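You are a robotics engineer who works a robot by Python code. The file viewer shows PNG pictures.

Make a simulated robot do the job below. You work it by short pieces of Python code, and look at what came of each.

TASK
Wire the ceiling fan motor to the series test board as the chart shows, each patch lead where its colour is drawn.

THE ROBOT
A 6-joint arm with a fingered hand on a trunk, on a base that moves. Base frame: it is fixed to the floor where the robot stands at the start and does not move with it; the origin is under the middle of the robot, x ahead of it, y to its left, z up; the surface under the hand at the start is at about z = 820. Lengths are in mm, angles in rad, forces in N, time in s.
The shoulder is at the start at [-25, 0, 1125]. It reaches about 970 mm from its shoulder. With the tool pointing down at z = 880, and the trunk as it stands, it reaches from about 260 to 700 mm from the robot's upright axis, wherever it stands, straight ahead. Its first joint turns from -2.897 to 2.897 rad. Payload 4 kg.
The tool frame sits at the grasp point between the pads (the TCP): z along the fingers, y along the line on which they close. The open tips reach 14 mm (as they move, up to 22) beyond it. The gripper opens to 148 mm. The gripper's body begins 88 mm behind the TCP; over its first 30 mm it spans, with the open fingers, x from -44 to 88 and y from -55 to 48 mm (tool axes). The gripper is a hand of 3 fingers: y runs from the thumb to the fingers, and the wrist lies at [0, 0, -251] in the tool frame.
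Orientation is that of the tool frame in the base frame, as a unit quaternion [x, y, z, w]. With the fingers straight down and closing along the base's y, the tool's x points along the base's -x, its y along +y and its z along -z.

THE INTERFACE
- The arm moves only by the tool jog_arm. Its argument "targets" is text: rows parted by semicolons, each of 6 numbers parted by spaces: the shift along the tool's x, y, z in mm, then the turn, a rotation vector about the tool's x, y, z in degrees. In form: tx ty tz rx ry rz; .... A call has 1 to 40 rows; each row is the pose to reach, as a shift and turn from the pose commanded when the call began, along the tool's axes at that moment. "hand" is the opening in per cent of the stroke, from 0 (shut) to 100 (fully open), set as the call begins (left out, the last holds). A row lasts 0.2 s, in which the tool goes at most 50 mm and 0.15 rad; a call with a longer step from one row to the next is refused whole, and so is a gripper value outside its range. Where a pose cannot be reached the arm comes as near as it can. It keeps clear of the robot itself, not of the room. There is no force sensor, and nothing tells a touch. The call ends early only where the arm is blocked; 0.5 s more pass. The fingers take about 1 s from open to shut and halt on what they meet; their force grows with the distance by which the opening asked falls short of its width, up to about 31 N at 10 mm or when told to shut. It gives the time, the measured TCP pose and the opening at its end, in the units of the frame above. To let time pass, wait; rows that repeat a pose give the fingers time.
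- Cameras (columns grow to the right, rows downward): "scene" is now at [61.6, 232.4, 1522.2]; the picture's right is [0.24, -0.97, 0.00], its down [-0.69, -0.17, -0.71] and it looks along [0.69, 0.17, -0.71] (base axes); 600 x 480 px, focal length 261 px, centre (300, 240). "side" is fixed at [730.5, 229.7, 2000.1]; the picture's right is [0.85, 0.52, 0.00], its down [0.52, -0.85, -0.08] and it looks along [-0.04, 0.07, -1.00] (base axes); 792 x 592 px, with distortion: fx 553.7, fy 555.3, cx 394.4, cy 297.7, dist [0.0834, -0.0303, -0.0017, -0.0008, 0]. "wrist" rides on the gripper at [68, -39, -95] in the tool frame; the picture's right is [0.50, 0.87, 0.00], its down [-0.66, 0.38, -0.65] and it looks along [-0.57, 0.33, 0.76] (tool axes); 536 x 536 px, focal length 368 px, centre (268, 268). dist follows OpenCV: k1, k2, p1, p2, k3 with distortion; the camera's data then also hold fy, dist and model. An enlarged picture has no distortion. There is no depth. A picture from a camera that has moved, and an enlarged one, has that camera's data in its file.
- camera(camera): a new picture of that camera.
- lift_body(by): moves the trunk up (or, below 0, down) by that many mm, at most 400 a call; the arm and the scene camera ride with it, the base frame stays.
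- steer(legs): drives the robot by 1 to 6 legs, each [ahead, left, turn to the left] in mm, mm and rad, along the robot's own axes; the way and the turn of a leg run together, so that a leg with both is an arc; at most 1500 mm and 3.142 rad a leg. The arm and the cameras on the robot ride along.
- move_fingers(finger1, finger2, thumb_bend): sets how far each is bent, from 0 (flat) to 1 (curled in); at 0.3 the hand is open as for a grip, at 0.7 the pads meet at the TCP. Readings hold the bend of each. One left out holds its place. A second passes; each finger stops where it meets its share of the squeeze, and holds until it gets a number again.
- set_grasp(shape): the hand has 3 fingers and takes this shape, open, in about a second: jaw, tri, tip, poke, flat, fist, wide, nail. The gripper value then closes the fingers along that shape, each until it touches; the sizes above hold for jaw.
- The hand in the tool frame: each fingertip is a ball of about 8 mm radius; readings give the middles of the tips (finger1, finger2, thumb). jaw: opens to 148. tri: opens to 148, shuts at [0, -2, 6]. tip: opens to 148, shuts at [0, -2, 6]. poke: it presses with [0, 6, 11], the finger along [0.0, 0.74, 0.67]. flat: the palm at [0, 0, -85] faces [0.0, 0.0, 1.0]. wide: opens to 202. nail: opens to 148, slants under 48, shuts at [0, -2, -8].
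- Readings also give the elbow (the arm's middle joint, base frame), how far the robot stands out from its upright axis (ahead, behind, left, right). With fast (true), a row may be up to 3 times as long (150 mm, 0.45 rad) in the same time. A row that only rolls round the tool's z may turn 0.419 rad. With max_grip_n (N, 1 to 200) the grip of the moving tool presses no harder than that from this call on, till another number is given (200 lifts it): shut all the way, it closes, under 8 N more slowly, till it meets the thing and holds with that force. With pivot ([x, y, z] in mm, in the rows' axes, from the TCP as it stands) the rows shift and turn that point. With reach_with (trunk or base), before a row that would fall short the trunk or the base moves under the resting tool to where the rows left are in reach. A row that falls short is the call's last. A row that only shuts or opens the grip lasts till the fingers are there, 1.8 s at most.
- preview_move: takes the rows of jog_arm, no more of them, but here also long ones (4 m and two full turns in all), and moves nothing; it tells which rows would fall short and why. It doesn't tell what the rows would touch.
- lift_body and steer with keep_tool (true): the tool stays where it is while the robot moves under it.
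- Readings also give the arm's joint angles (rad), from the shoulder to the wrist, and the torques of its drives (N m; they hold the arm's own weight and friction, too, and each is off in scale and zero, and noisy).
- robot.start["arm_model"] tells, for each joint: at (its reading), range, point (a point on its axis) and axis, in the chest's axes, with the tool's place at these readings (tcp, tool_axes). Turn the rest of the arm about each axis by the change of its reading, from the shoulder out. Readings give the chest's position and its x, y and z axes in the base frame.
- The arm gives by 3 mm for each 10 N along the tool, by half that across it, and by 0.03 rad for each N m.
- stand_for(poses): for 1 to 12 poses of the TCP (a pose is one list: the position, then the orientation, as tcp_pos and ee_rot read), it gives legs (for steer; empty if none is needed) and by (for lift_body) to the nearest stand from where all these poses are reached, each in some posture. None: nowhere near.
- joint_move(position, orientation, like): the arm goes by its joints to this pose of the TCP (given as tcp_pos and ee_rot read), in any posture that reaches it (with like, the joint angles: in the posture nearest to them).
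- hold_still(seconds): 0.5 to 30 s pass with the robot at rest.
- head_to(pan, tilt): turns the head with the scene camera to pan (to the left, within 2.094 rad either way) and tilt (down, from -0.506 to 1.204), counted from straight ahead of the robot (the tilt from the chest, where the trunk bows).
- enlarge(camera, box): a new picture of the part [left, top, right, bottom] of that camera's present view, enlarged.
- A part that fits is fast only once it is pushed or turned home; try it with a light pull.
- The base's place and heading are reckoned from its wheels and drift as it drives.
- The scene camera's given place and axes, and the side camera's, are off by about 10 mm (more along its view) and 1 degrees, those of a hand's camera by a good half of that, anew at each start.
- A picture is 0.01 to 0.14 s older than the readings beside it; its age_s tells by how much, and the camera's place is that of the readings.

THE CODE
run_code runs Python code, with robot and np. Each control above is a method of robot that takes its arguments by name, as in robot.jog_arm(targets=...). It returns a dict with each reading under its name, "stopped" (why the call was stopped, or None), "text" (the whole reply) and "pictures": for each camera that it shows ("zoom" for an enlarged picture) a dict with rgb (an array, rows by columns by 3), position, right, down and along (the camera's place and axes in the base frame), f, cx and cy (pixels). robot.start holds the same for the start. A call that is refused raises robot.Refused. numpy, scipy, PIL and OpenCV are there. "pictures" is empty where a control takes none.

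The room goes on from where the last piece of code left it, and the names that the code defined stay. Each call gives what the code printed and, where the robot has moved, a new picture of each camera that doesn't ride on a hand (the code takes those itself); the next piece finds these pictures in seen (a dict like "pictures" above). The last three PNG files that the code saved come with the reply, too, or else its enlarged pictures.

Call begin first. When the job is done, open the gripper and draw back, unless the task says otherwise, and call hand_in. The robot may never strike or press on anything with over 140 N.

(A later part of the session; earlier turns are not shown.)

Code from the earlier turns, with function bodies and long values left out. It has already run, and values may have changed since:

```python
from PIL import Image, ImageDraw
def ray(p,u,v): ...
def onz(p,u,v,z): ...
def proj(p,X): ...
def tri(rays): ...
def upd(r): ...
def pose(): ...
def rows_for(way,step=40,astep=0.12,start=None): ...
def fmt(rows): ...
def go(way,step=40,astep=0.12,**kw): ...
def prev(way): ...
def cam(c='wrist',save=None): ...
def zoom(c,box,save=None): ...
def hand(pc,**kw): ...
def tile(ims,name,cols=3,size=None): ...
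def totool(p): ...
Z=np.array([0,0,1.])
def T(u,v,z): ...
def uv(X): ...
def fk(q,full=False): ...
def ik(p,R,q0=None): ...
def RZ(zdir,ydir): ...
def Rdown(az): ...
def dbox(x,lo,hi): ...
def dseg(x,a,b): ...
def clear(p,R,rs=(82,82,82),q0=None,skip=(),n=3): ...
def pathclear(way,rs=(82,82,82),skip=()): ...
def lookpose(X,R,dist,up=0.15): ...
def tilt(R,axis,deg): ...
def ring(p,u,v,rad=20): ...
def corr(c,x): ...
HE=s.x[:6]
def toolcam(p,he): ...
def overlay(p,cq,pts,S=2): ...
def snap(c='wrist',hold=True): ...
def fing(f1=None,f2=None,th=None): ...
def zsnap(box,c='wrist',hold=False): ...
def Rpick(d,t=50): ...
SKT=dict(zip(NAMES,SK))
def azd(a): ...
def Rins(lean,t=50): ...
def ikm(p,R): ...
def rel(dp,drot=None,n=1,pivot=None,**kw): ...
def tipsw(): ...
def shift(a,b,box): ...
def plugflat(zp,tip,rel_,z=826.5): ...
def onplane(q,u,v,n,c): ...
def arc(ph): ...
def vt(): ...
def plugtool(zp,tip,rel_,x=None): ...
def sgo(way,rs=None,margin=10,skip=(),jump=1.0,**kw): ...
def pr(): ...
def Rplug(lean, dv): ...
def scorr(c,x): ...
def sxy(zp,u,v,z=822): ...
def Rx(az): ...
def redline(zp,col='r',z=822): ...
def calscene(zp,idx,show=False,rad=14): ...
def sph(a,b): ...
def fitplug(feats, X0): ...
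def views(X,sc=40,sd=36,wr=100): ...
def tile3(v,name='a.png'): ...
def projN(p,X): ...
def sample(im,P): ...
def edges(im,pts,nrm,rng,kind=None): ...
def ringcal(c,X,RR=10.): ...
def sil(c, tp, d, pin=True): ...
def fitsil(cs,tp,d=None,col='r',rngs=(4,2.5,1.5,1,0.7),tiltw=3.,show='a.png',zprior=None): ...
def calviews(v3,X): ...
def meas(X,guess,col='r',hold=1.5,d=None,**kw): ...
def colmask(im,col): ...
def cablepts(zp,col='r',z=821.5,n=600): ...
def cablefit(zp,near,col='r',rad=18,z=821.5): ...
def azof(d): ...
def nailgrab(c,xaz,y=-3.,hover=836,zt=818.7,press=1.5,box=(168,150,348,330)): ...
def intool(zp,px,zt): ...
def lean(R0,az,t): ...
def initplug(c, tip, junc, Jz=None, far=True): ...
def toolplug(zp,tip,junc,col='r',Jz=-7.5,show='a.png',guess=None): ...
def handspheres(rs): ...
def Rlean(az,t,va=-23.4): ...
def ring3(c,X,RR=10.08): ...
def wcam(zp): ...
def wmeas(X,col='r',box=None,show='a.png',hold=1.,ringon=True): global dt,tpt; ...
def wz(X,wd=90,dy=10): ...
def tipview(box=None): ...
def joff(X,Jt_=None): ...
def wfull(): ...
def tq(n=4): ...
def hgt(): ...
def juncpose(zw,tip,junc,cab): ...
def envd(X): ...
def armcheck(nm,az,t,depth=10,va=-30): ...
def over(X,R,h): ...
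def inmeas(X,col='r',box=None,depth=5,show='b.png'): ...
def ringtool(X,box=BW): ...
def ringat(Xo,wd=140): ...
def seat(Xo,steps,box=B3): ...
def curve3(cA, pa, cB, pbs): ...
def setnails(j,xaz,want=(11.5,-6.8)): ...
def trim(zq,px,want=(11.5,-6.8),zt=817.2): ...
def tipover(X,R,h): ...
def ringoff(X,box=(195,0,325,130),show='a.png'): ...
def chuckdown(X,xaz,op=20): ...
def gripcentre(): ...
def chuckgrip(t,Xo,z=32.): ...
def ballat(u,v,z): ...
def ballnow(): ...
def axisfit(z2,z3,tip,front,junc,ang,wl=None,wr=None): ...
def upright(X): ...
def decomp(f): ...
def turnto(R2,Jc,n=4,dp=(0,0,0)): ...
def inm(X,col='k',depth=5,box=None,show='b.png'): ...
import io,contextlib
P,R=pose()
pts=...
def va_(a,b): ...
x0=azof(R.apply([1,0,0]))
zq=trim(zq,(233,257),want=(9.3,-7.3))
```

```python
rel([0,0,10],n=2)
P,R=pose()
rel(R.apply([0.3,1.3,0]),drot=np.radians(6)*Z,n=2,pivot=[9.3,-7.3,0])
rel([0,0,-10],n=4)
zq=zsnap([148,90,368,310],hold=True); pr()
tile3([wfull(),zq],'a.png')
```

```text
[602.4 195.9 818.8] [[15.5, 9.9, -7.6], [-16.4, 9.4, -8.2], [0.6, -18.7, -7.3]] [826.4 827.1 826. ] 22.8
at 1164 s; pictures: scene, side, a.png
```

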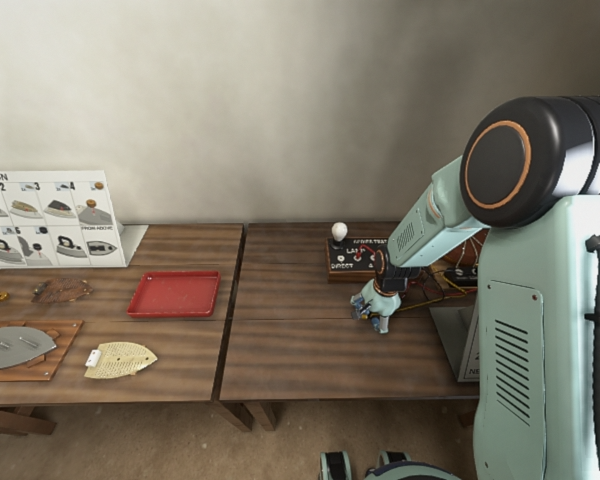

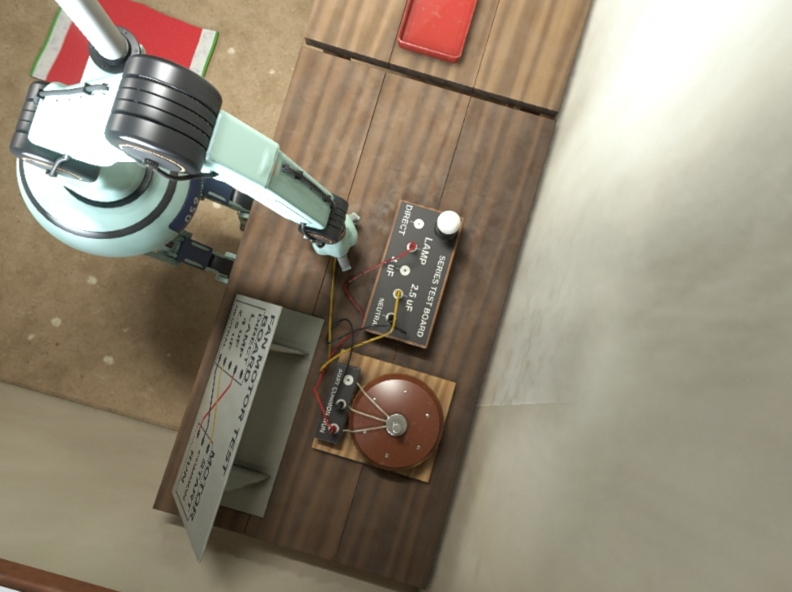

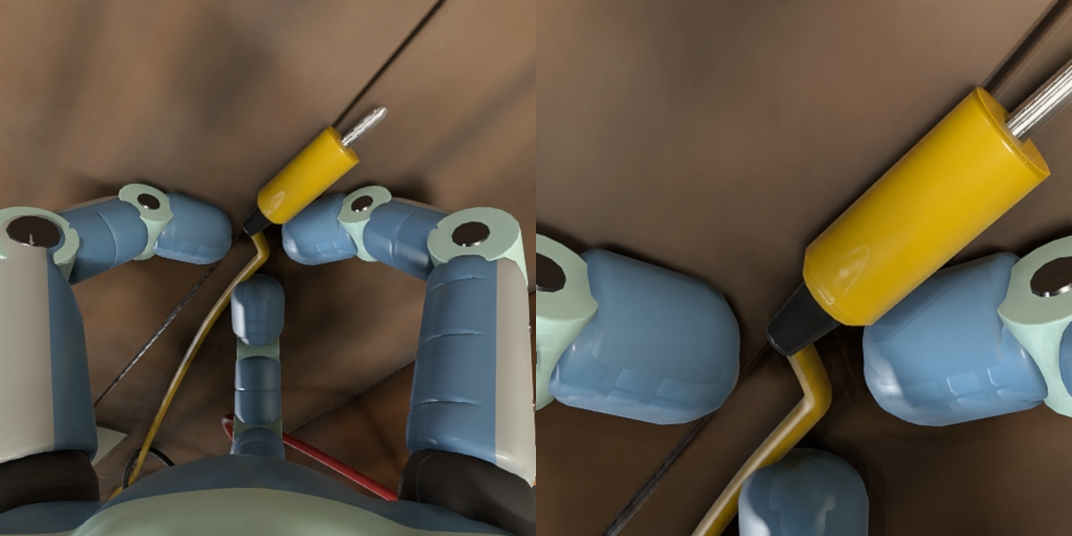

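```python
hand(0,max_grip_n=5)
pr()
za=wfull()
rel([0,0,16],n=2)
upd(robot.hold_still(seconds=0.7)); zb=wfull(); pr()
rel([0,0,16],n=2)
upd(robot.hold_still(seconds=0.7))
pr()
tile3([za,zb,wfull()],'a.png')
```

```text
nail 0 w 8.3 [0.73, 0.73, 0.62] [[9.5, 5.8, -7.9], [-10.4, 6.0, -7.9], [-0.7, -12.2, -8.1]]
[602.7 195.8 818.7] [[9.5, 5.8, -7.9], [-10.4, 6.0, -7.9], [-0.7, -12.2, -8.1]] [826.6 826.7 826.7] 8.3
[601.9 194.9 833.3] [[8.8, 5.0, -8.0], [-7.2, 4.3, -7.9], [-0.2, -9.2, -6.8]] [841.3 841.2 840.1] 1.3
[601.6 194.9 849.4] [[8.8, 5.0, -8.0], [-7.2, 4.3, -7.9], [-0.2, -9.2, -6.8]] [857.4 857.3 856.1] 1.3
at 1168 s; pictures: scene, side, a.png
```

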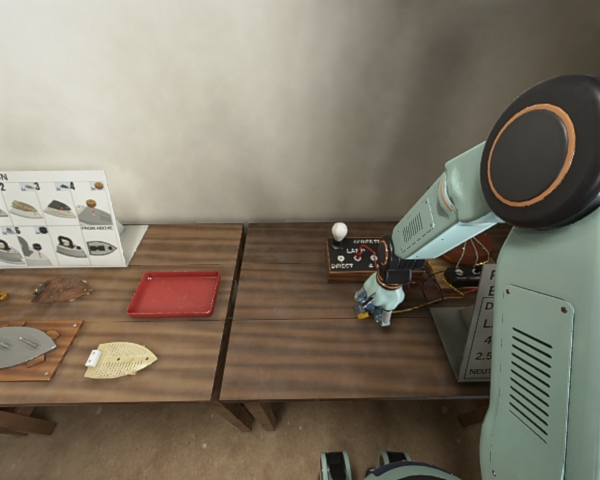

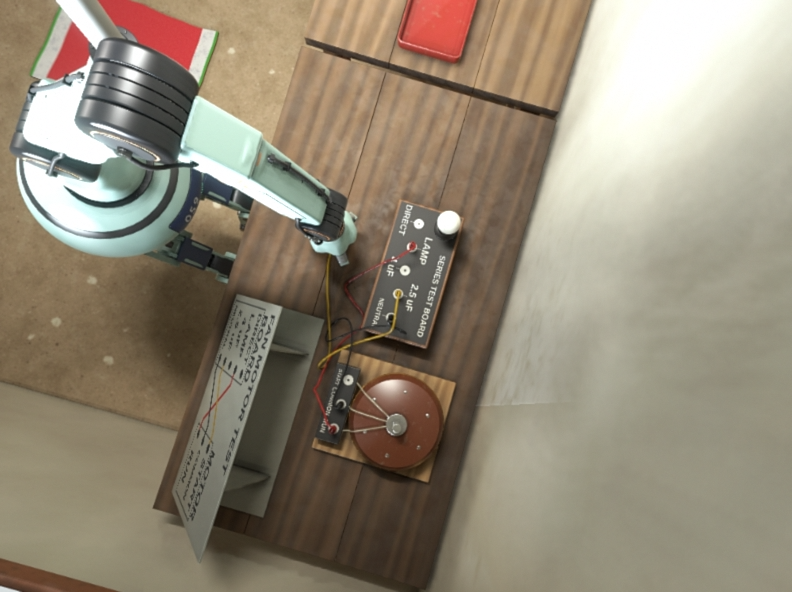

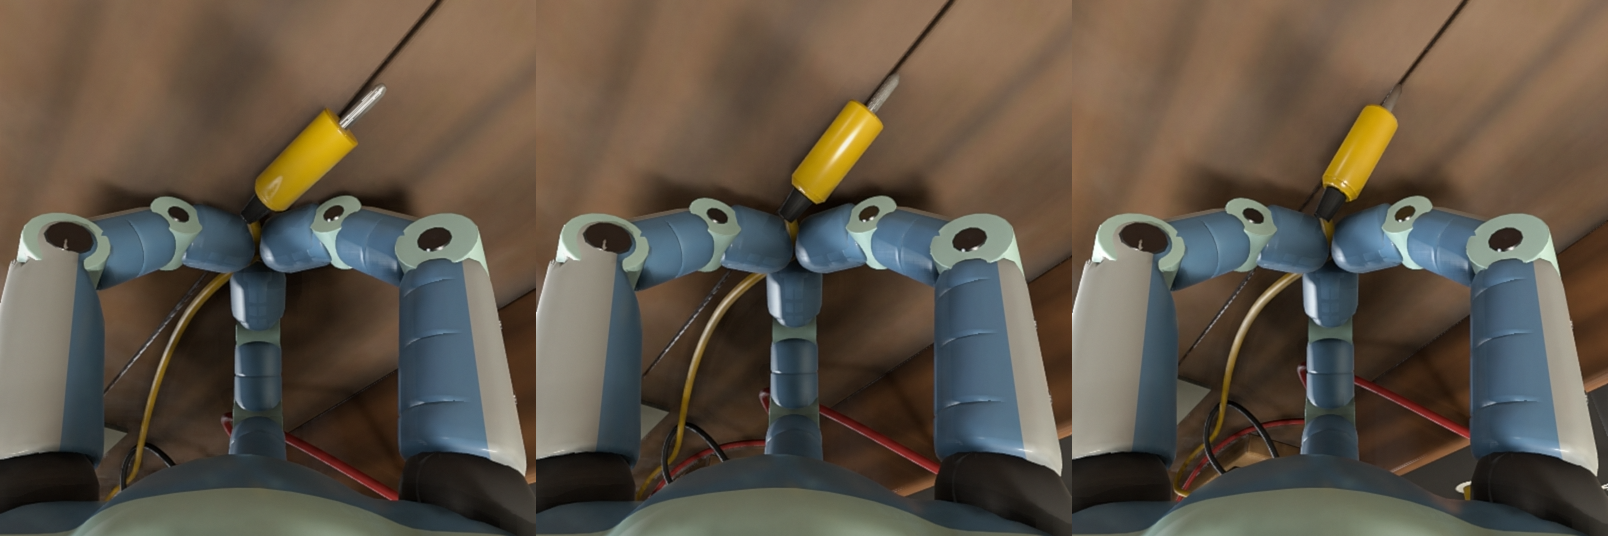

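```python
P,R=pose(); w=wfull(); cw=corr(w,HE)
tipw=onz(cw,330,85,821.5); Jl=np.array([12,-8.5,-6.5]); Jw=P+R.apply(Jl)
print(uv(tipw),uv(Jw),np.linalg.norm(tipw-Jw),azof(tipw-Jw),azof(R.apply([1,0,0])))
a0=azof(tipw-Jw); a1=134
way=[]
for f,el in ((0.25,37),(0.5,34),(0.75,30),(1,25),(1,17),(1,8)):
    a=a0+(a1-a0)*f
    Jn=tipw-azd(a)*(54.5*np.cos(np.radians(el))+1.5)+Z*54.5*np.sin(np.radians(el))
    way.append((Jn-R.apply(Jl),R)); print(uv(way[-1][0]))
print(pathclear(way,(8,8,9)))
```

```text
[593.3 246.6 821.5] [591.7 205.8 855.8] 53.363676939279905 87.74168750675216 96.86480174050457
[610.5 191.3 847.9]
[619.9 192.1 845.5]
[629.4 194.6 842.3]
[638.6 199.1 838.1]
[640.5 197.1 831. ]
[641.8 195.8 822.6]
((3.5, 'dj', 'table'), np.float64(0.0), np.float64(0.03), [-0.02, 0.61, 0.0, 1.99, -0.01, 0.4, -0.1])
at 1168 s; pictures: none, as the robot has not moved
```

```python
X=SKT['START']; q0=np.array([0.15,0.75,0,1.65,-1.2,1.0,1.4])
J0=np.array([12,-8.5,-6.5]); J1=np.array([8.5,-1,-19])
for la in (80,90,100,110):
  for t in (35,45,55):
    for va in (-38,-52):
        R2=Rlean(la,t,va)
        c1=clear(X+Z*50.5-R2.apply(J0),R2,(8,8,9),q0,n=1)[2]
        c2=clear(X+Z*46-R2.apply(J1),R2,(8,8,9),q0,n=2)[2]
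        cam=X+Z*50.5+R2.apply(np.array([68,-39,-95])-J0)
        print(la,t,va,c1,c2,uv(cam).round())
```

```text
80 35 -38 [(16.4, 'dj', 'wire')] [(5.3, 'mid', 'wire'), (7.2, 'mid', 'motor')] [740.  27. 956.]
80 35 -52 [(20.2, 'dj', 'wire')] [(5.0, 'mid', 'wire'), (9.4, 'mid', 'motor')] [755.  21. 959.]
80 45 -38 [(6.3, 'cam', 'plugNEUTRAL')] [(4.5, 'mid', 'wire'), (6.3, 'mid', 'motor')] [741.  32. 938.]
80 45 -52 [(10.4, 'cam', 'plugNEUTRAL')] [(5.0, 'mid', 'wire'), (9.4, 'mid', 'motor')] [755.  26. 941.]
80 55 -38 [(3.0, 'cam', 'plugNEUTRAL')] [(0.3, 'cam', 'board'), (3.8, 'mid', 'wire')] [742.  33. 919.]
80 55 -52 [(5.3, 'cam', 'plugNEUTRAL')] [(3.8, 'cam', 'board'), (5.1, 'mid', 'wire')] [756.  28. 922.]
90 35 -38 [(16.5, 'dj', 'wire')] [(7.1, 'dj', 'plugCOMMON'), (9.3, 'mid', 'motor')] [723.  30. 956.]
90 35 -52 [(19.3, 'dj', 'wire')] [(7.2, 'mid', 'wire'), (9.9, 'dj', 'motor')] [738.  27. 959.]
90 45 -38 [(17.2, 'dj', 'wire')] [(8.4, 'mid', 'motor'), (8.7, 'mid', 'wire')] [723.  35. 938.]
90 45 -52 [(9.2, 'cam', 'plugNEUTRAL')] [(7.3, 'mid', 'wire'), (9.8, 'cam', 'plugNEUTRAL')] [738.  32. 941.]
90 55 -38 [(15.4, 'cam', 'plugNEUTRAL')] [(0.3, 'cam', 'board'), (7.5, 'mid', 'motor')] [723.  37. 919.]
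90 55 -52 [(4.4, 'cam', 'plugNEUTRAL')] [(3.8, 'cam', 'board'), (7.4, 'mid', 'wire')] [738.  34. 922.]
100 35 -38 [(17.7, 'dj', 'wire')] [(4.8, 'dj', 'plugCOMMON'), (10.0, 'dj', 'wire')] [705.  31. 956.]
100 35 -52 [(18.8, 'dj', 'plugCOMMON')] [(7.6, 'dj', 'plugCOMMON'), (9.4, 'dj', 'wire')] [720.  30. 959.]
100 45 -38 [(18.5, 'dj', 'wire')] [(9.3, 'dj', 'plugCOMMON'), (9.5, 'dj', 'wire')] [704.  35. 938.]
100 45 -52 [(20.7, 'dj', 'wire')] [(9.6, 'dj', 'wire'), (10.5, 'dj', 'motor')] [719.  35. 941.]
100 55 -38 [(18.1, 'cam', 'board')] [(1.1, 'cam', 'board'), (9.4, 'dj', 'wire')] [704.  37. 919.]
100 55 -52 [(19.0, 'cam', 'plugNEUTRAL')] [(3.8, 'cam', 'board'), (10.0, 'dj', 'wire')] [719.  37. 922.]
110 35 -38 [(19.7, 'dj', 'plugCOMMON')] [(5.1, 'dj', 'plugCOMMON'), (10.9, 'fore', 'chart')] [687.  28. 956.]
110 35 -52 [(17.2, 'dj', 'plugCOMMON')] [(4.3, 'dj', 'plugCOMMON'), (9.5, 'fore', 'chart')] [702.  29. 959.]
110 45 -38 [(19.1, 'fore', 'chart')] [(7.0, 'fore', 'chart'), (9.4, 'dj', 'plugCOMMON')] [686.  32. 938.]
110 45 -52 [(17.0, 'fore', 'chart')] [(5.9, 'fore', 'chart'), (8.1, 'dj', 'plugCOMMON')] [701.  34. 941.]
110 55 -38 [(21.6, 'dj', 'wire')] [(10.2, 'dj', 'wire'), (11.1, 'dj', 'motor')] [685.  34. 919.]
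110 55 -52 [(22.7, 'cam', 'board')] [(4.8, 'cam', 'board'), (10.1, 'dj', 'wire')] [700.  36. 922.]
at 1168 s; pictures: none, as the robot has not moved
```

```python
R=Rx(96)
r=sgo([(T(600,215,872),R),(T(597,232,890),R)],step=8)
upd(robot.hold_still(seconds=0.7)); w1=wfull()
r=sgo([(T(600,250,905),Rx(90))],step=8)
upd(robot.hold_still(seconds=0.7))
z1=zsnap([280,250,440,440],'side'); z2=zsnap([350,210,500,330],'scene')
tile3([w1,wfull()],'a.png'); tile3([z1,z2],'b.png'); pr()
```

```text
check ((53.0, 'dj', 'table'), np.float64(0.0), np.float64(0.07), [-0.11, 0.39, 0.0, 2.14, -0.03, 0.48, 0.02])
at [517.6 377.4 890.3] err [ 0.3 -0.3  0.3] ang 0.008 w 1.3 q [-0.108, 0.391, 0.0, 2.138, -0.033, 0.482, 0.021]
check ((86.0, 'dj', 'table'), np.float64(0.0), np.float64(0.16), [-0.15, 0.37, 0.0, 2.12, -0.04, 0.52, 0.18])
at [513.8 396.8 905.3] err [-1.8  1.   0.3] ang 0.006 w 1.3 q [-0.157, 0.363, 0.0, 2.128, -0.049, 0.518, 0.199]
[598.6 250.8 905.1] [[8.8, 5.0, -8.0], [-6.7, 4.5, -7.5], [-0.2, -9.2, -6.8]] [913.1 912.6 911.9] 1.3
at 1173 s; pictures: scene, side, a.png, b.png
```

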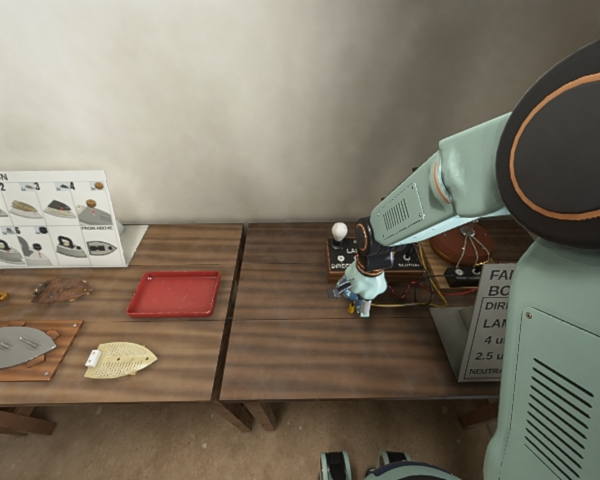

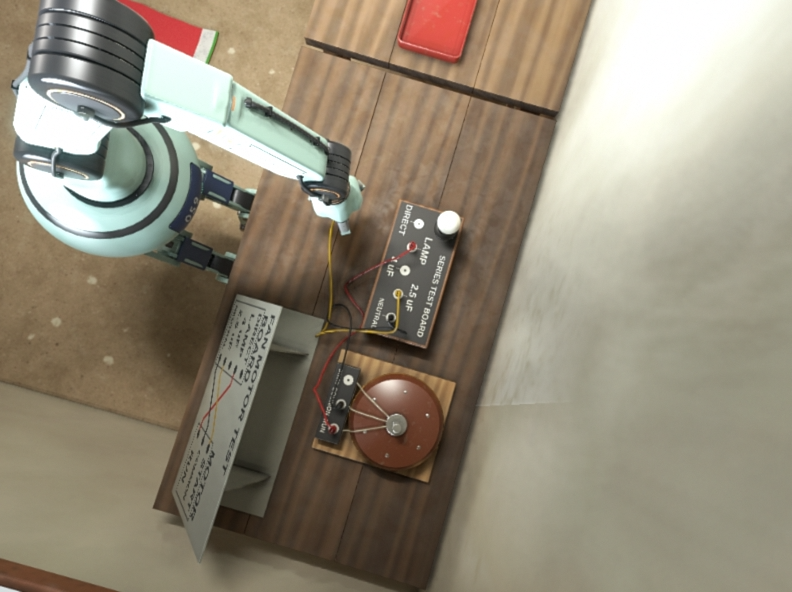

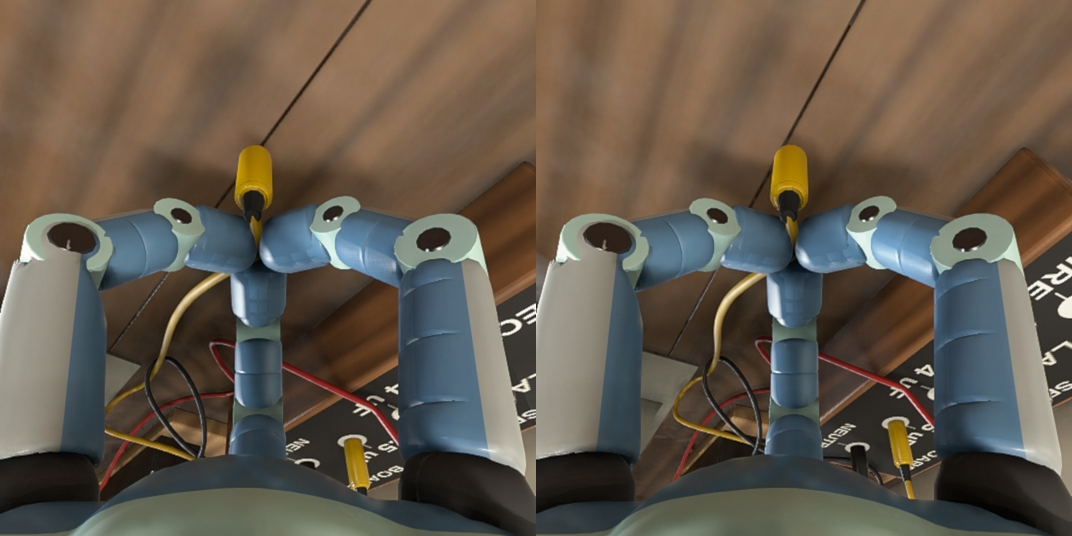

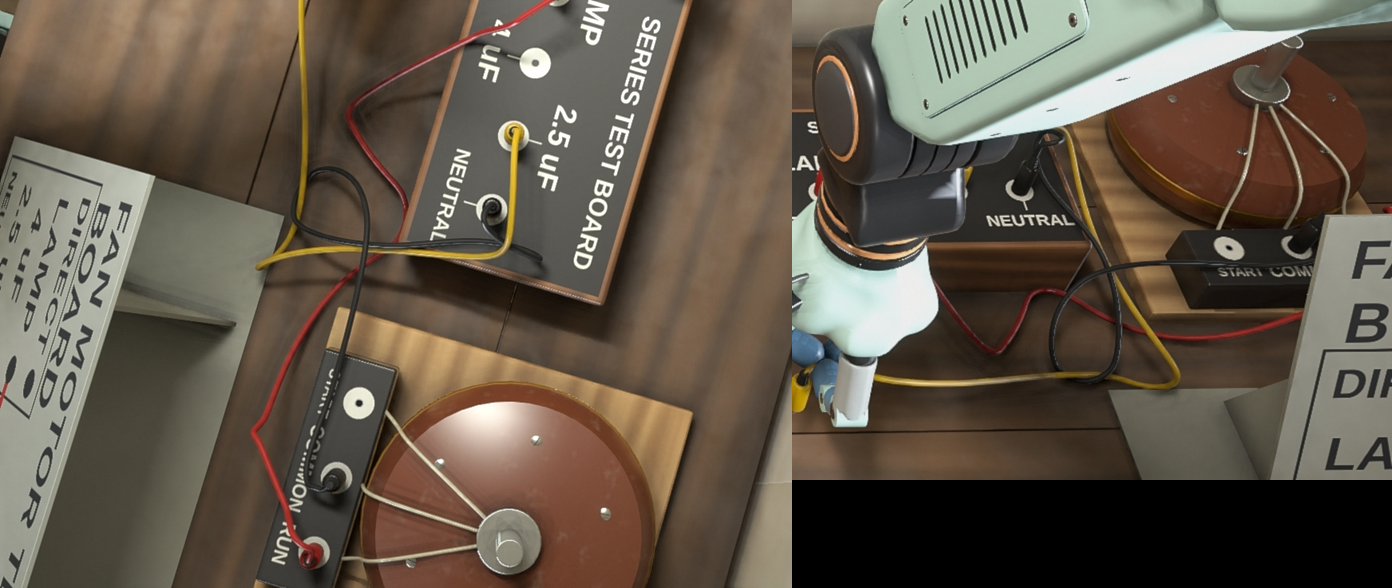

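```python
LA=98; RL=Rlean(LA,45,-42)
r=sgo([(T(615,215,970),Rlean(105,8,-35)),(T(650,150,1025),Rlean(100,20,-36)),(T(685,60,1045),Rlean(LA,32,-38))],step=15)
upd(robot.hold_still(seconds=0.5)); w1=wfull(); s1=zsnap([350,190,510,318],'scene')
r=sgo([(T(705,-20,1035),Rlean(LA,42,-40)),(T(710,-80,1000),RL)],step=15)
upd(robot.hold_still(seconds=1.0))
s2=zsnap([350,190,510,318],'scene')
tile3([w1,wfull()],'a.png'); tile3([s1,s2],'b.png'); pr()
```

```text
check ((80.7, 'kn', 'chart'), np.float64(0.0), np.float64(0.49), [-0.01, 0.3, 0.0, 1.84, -0.72, 0.93, 0.98])
at [ 647.3  233.6 1045.1] err [ 0.7 -0.5  0.1] ang 0.002 w 1.2 q [-0.007, 0.298, 0.0, 1.834, -0.716, 0.932, 0.983]
check ((63.7, 'body', 'chart'), np.float64(0.0), np.float64(0.15), [0.19, 0.49, 0.0, 1.79, -1.12, 0.81, 1.25])
at [ 708.2  104.6 1000.2] err [ 1.5 -0.6  0.2] ang 0.007 w 1.3 q [0.19, 0.487, 0.0, 1.791, -1.121, 0.801, 1.253]
[ 711.4  -80.5 1000.2] [[7.9, 4.8, -7.1], [-6.7, 4.5, -7.5], [-0.2, -9.2, -6.8]] [1003.4 1011.1 1000.8] 1.3
at 1181 s; pictures: scene, side, a.png, b.png
```

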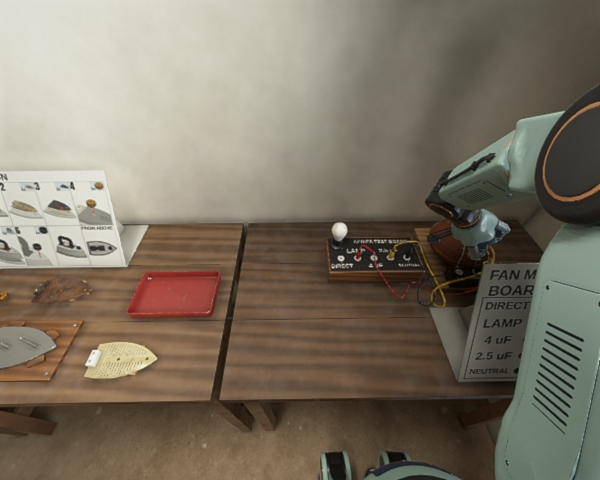

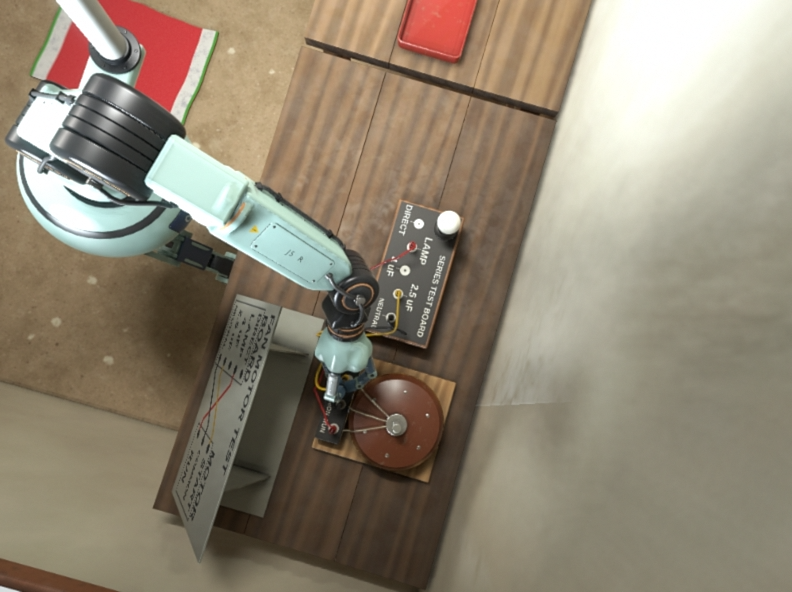

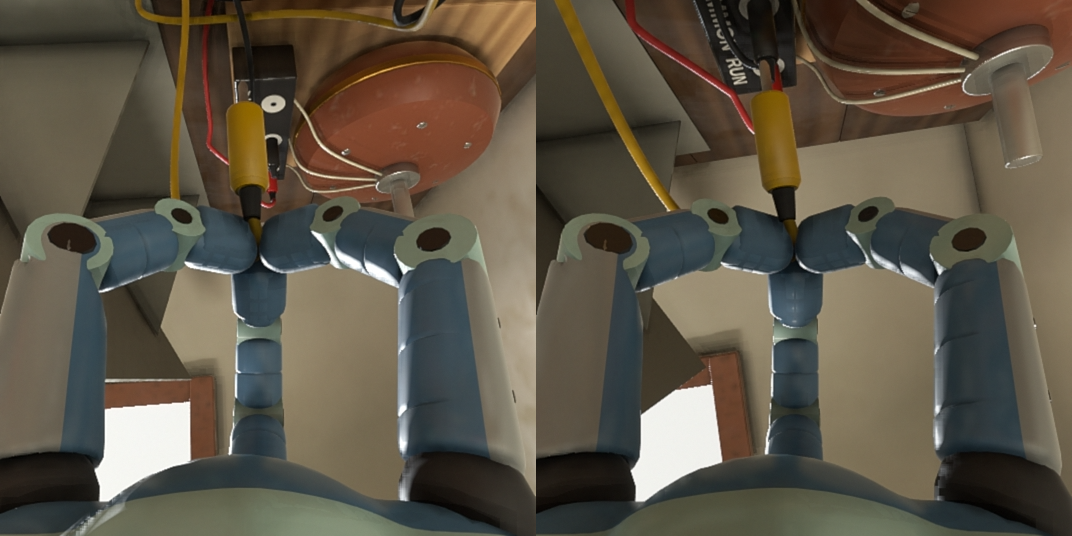

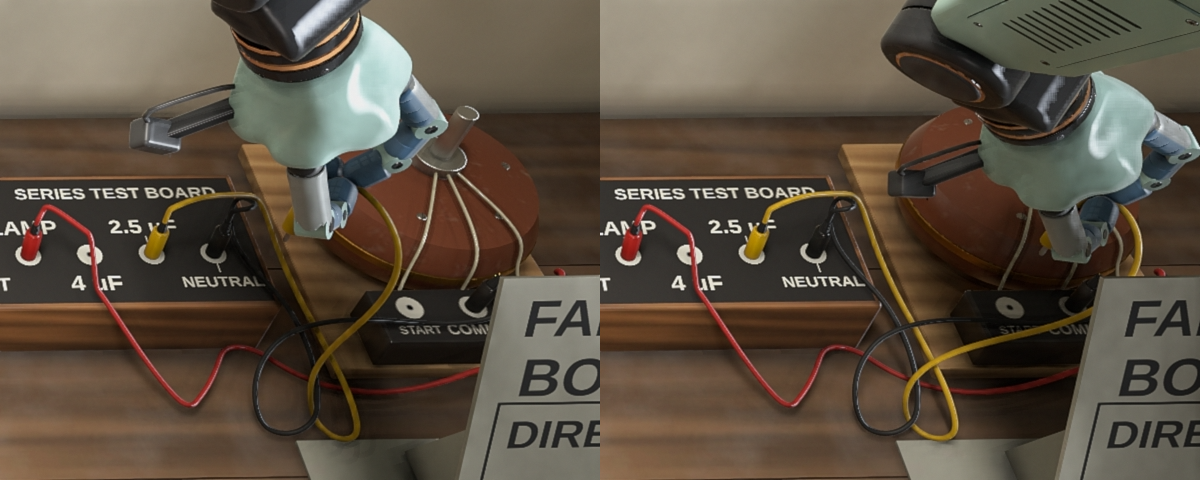

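```python
def hang(Jg,dg=None,box=(160,20,360,220+20),show='b.png',ring=False,X=None):
    box=list(box)
    zw=zsnap(box,hold=True); c=wcam(zw); P,R=pose()
    d0=-Z if dg is None else R.apply(dg)
    with contextlib.redirect_stdout(io.StringIO()):
        tp,d=fitsil([c],P+R.apply(Jg)+54*d0,d0,col='y',tiltw=0.01,show=show,rngs=(4,2.5,1.5,1,.7,.5))
        Xr=ring3(c,X) if ring else X
    Jc=R.inv().apply(tp-54*d-P); dl=R.inv().apply(d); tl=R.inv().apply(tp-P)
    print('ring',uv(Xr-X),'tip-ring',uv(tp-Xr),'top-ring',uv(tp-54*d-Xr),'Jtool',Jc,'tiptool',tl)
    return dict(e=tp-Xr,top=tp-54*d-Xr,J=Jc,d=dl,t=tl,im=dict(rgb=np.array(Image.open(show).convert('RGB'))))
h=hang(np.array([12.5,-9,-7]),box=(150,20,370,240),X=X)
z2=zsnap([195,35,285,125])
tile3([h['im'],z2],'a.png')
```

```text
ring [0. 0. 0.] tip-ring [-1.5  5.7 70.1] top-ring [ -1.7   8.  124.1] Jtool [ 13.6 -10.   -6.6] tiptool [ 40.3 -34.7  33.3]
at 1182 s; pictures: scene, side, b.png, a.png
```

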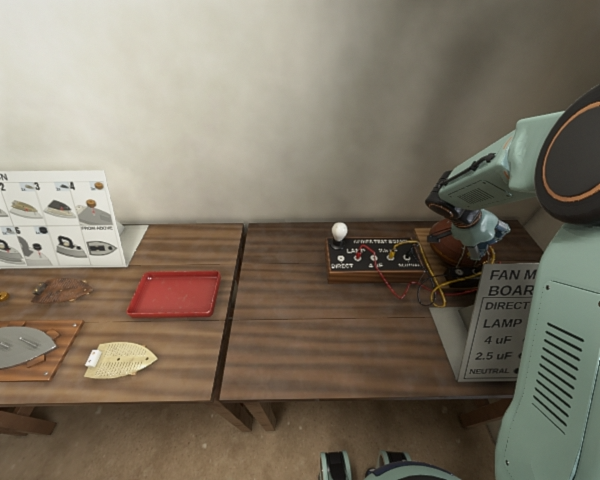

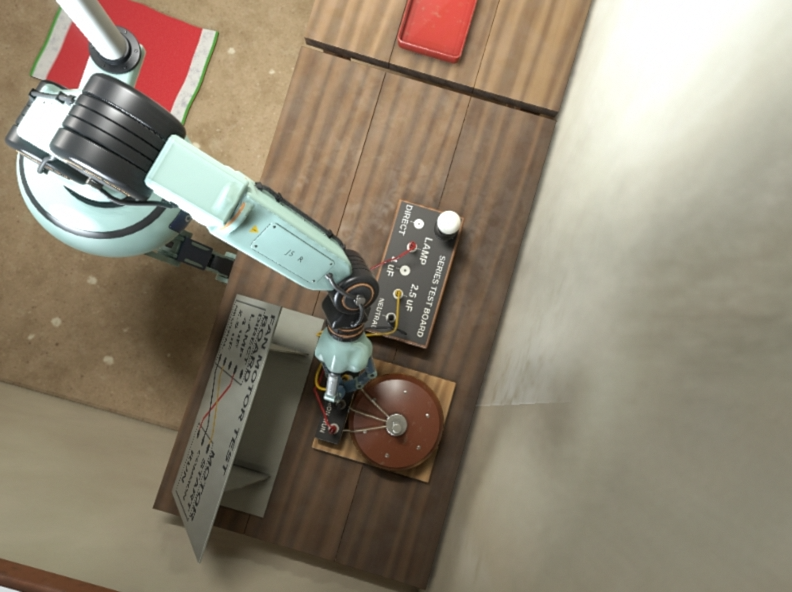

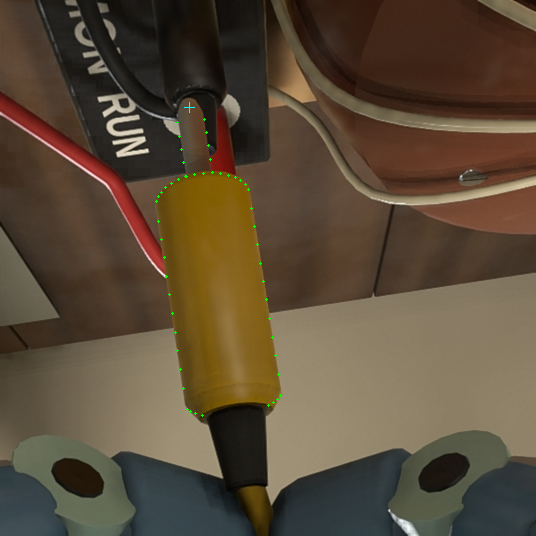

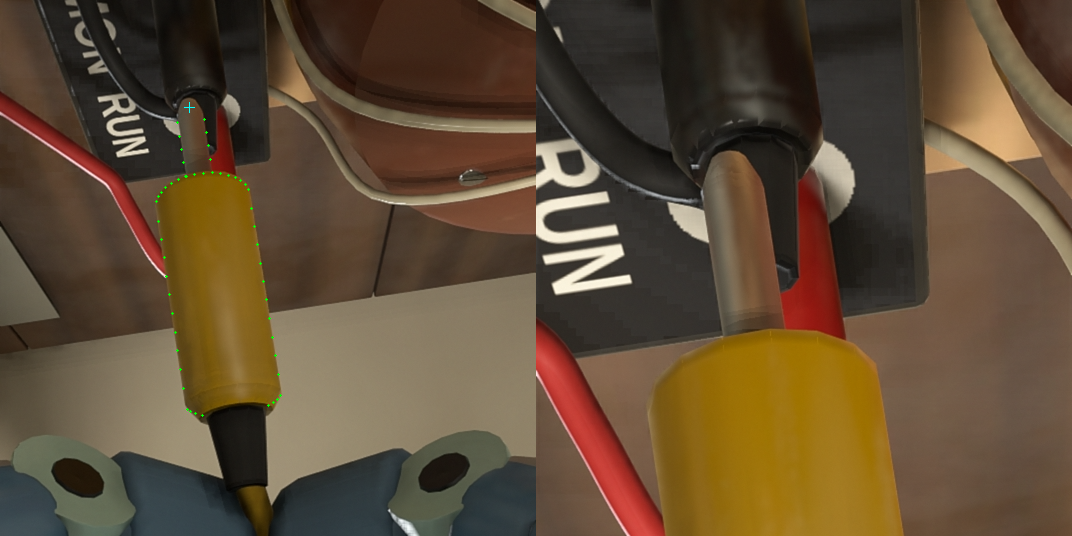

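```python
P,R=pose()
tpt=h['J']+54.5*R.inv().apply(-Z); print(tpt)
r=sgo([(tipover(X,RL,35),RL),(tipover(X,RL,8),RL)],step=7,margin=5)
upd(robot.hold_still(seconds=1.0))
h=hang(h['J'],box=(140,10,370,240),X=X,ring=True)
z2=zsnap([185,15,295,125])
s2=zsnap([390,210,510,306],'scene')
tile3([h['im'],z2,s2],'a.png')
```

```text
[ 41.9 -35.9  32.1]
check ((28.7, 'dj', 'wire'), np.float64(0.0), np.float64(0.07), [0.2, 0.61, 0.0, 1.78, -1.23, 0.76, 1.4])
at [710.3  98.2 938.7] err [-1.7  0.1 -0.1] ang 0.006 w 1.3 q [0.199, 0.611, 0.0, 1.784, -1.229, 0.754, 1.393]
ring [-1.6  0.5  2.3] tip-ring [ 0.1 -2.5  6. ] top-ring [-0.1 -0.5 60. ] Jtool [13.2 -9.9 -5.7] tiptool [ 40.5 -34.3  34. ]
at 1186 s; pictures: scene, side, b.png, a.png
```

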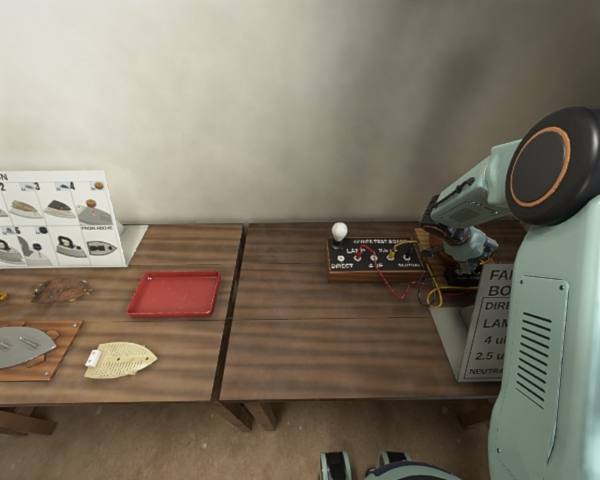

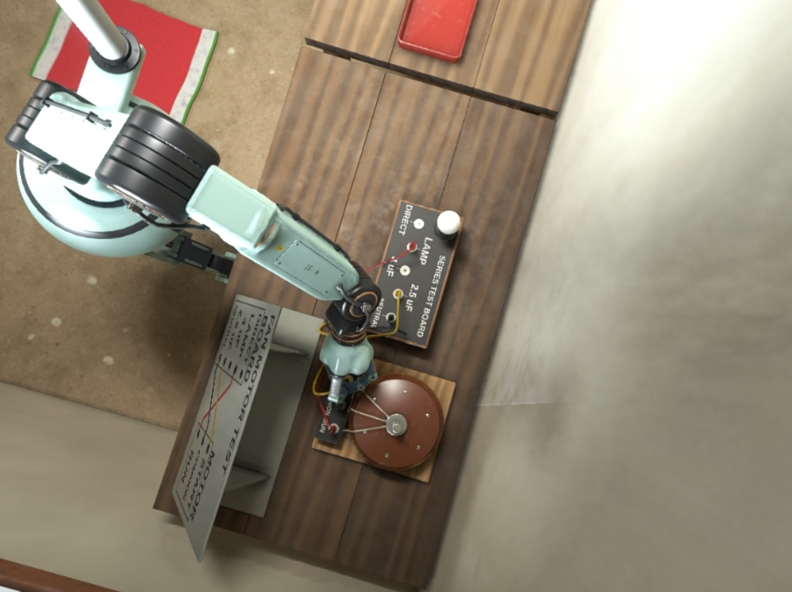

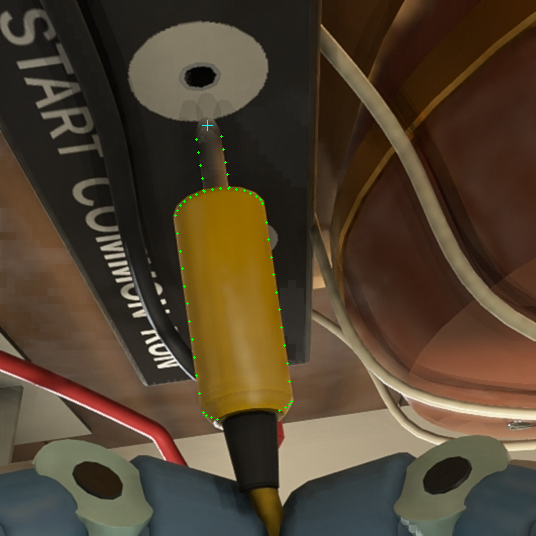

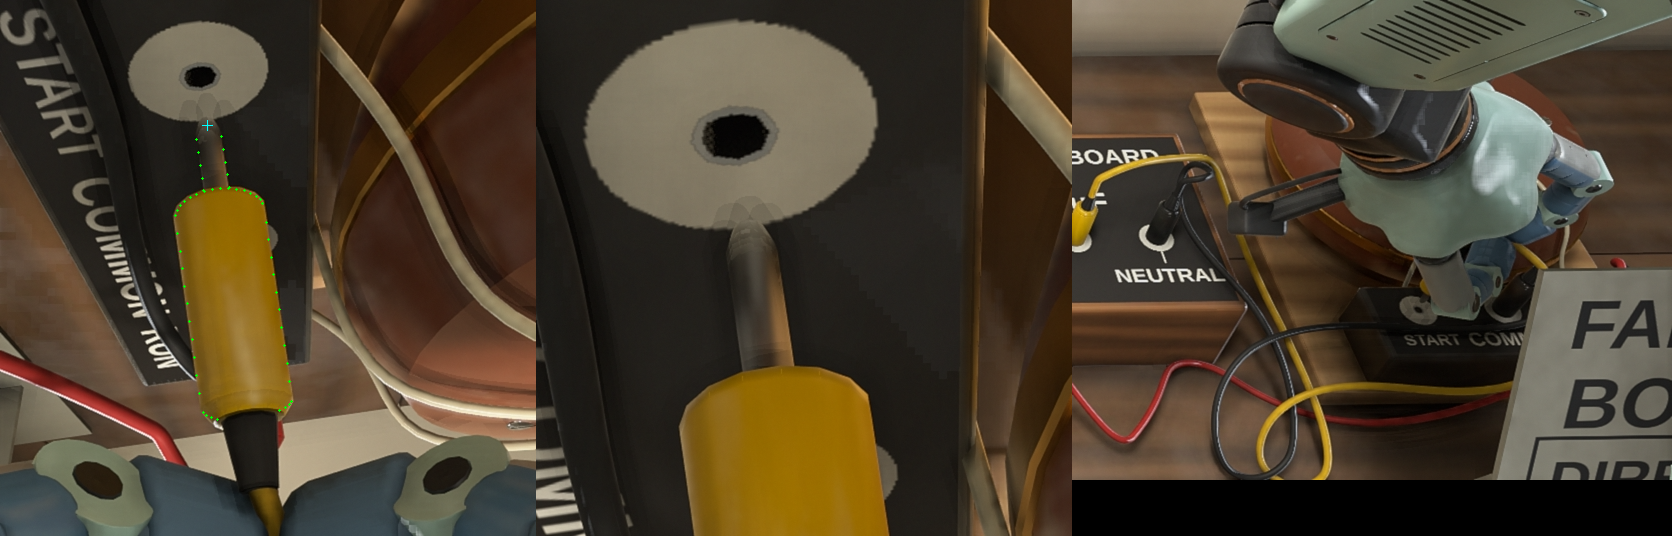

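```python
BT2=[200,30,280,110]
rel(1.8*azd(LA)-3*Z,n=3); upd(robot.hold_still(seconds=0.8))
h=hang(h['J'],box=(140,10,370,240),X=X,ring=True); ims=[zsnap(BT2)]
rel(-1.3*Z); upd(robot.hold_still(seconds=0.8)); ims.append(zsnap(BT2))
rel(-1.2*Z); upd(robot.hold_still(seconds=0.8)); ims.append(zsnap(BT2))
h=hang(h['J'],box=(140,10,370,240),X=X,ring=True)
tile3(ims,'a.png')
```

```text
ring [-1.4 -1.3  1.6] tip-ring [ 0.2 -0.6  3.4] top-ring [ 0.1  2.6 57.3] Jtool [ 14.  -10.2  -7.1] tiptool [ 40.4 -34.2  33.5]
ring [-0.6  1.   1.7] tip-ring [ 0.1 -0.8  0.2] top-ring [-0.1  0.7 54.2] Jtool [13.1 -9.8 -5.4] tiptool [ 40.6 -34.4  33.9]
at 1191 s; pictures: scene, side, b.png, a.png
```

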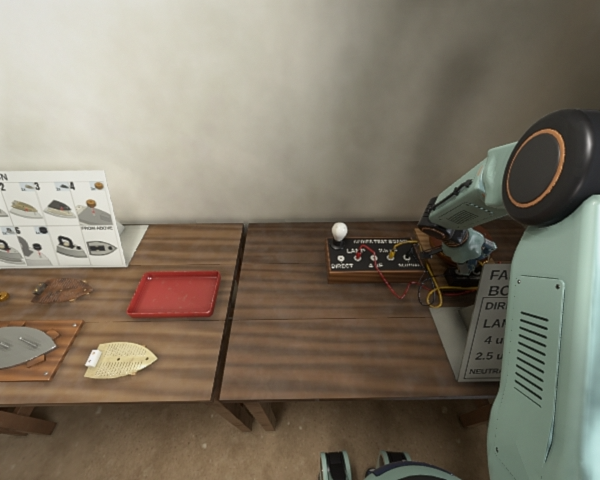

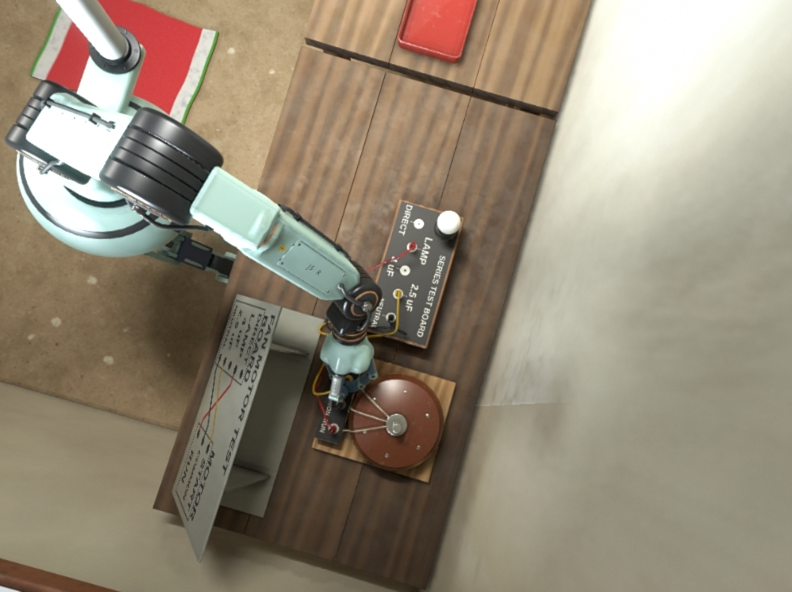

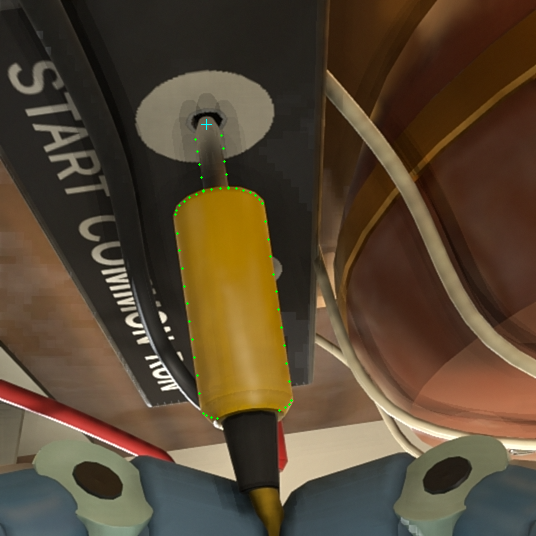

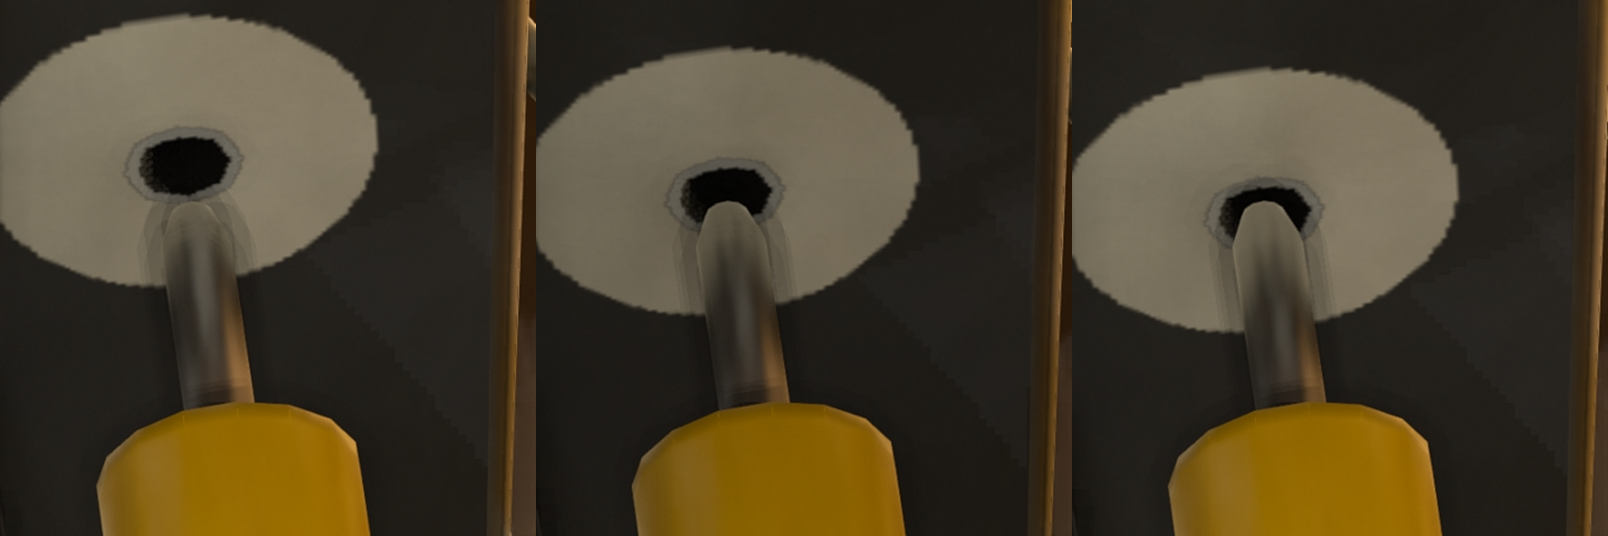

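```python
ims=[]
for dz in (1.2,1.2,1.2):
    rel(-dz*Z); upd(robot.hold_still(seconds=0.6)); ims.append(zsnap(BT2))
h=hang(h['J'],box=(140,10,370,240),X=X,ring=True)
tile3(ims,'a.png')
```

```text
ring [ 0.3 -0.4  1.1] tip-ring [ 0.1 -1.3 -2.3] top-ring [-0.1  0.8 51.6] Jtool [12.8 -9.7 -5.9] tiptool [ 40.1 -34.   33.8]
at 1195 s; pictures: scene, side, b.png, a.png
```

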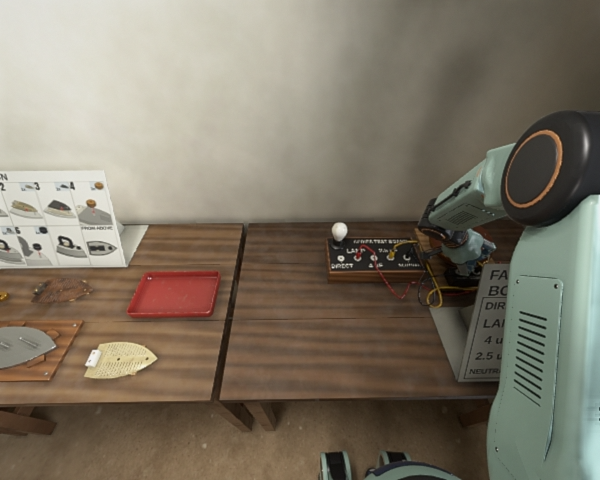

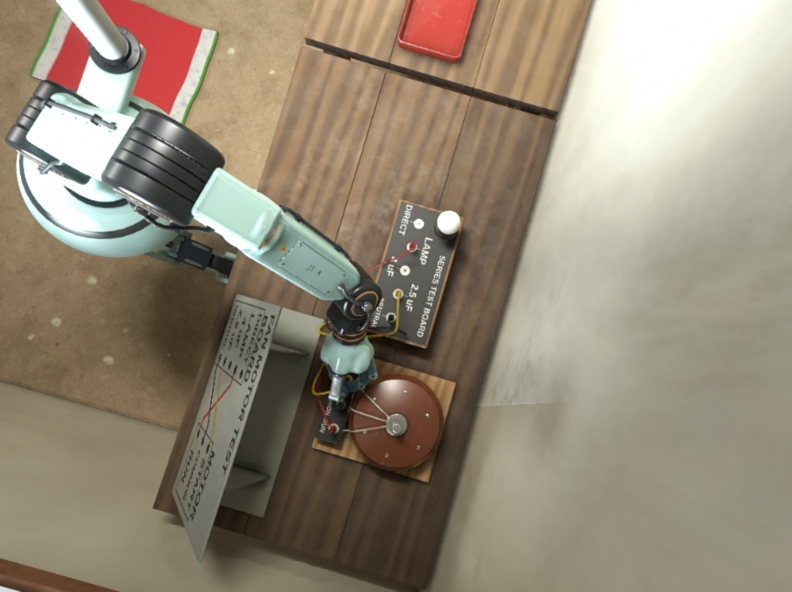

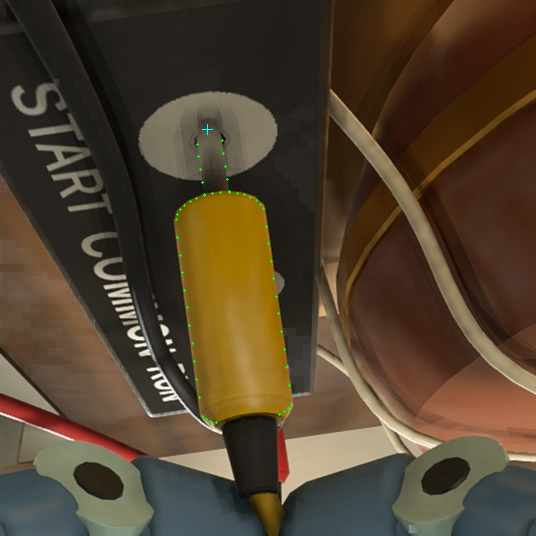

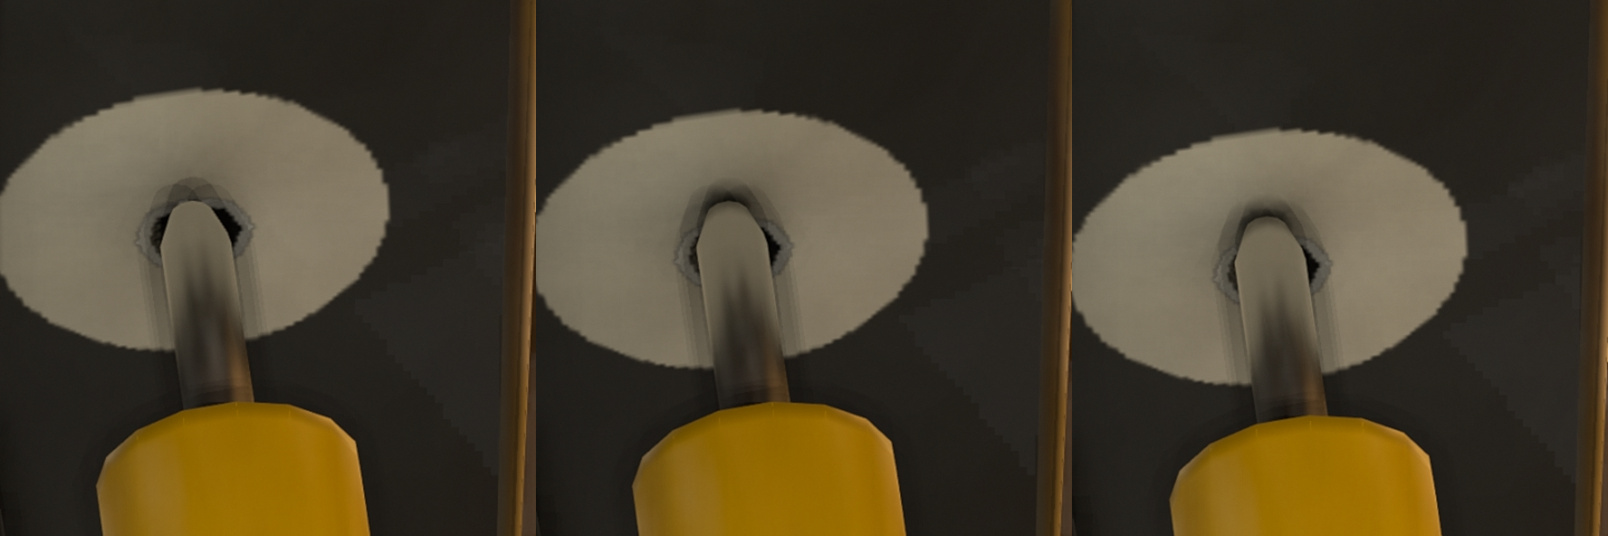

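```python
ims=[]
rel(2.0*Z); rel(-3.3*azd(LA+4),n=2); upd(robot.hold_still(seconds=1.0)); ims.append(zsnap(BT2))
for dz in (1.3,1.2):
    rel(-dz*Z); upd(robot.hold_still(seconds=0.6)); ims.append(zsnap(BT2))
tile3(ims,'a.png')
```

```text
at 1199 s; pictures: scene, side, a.png
```

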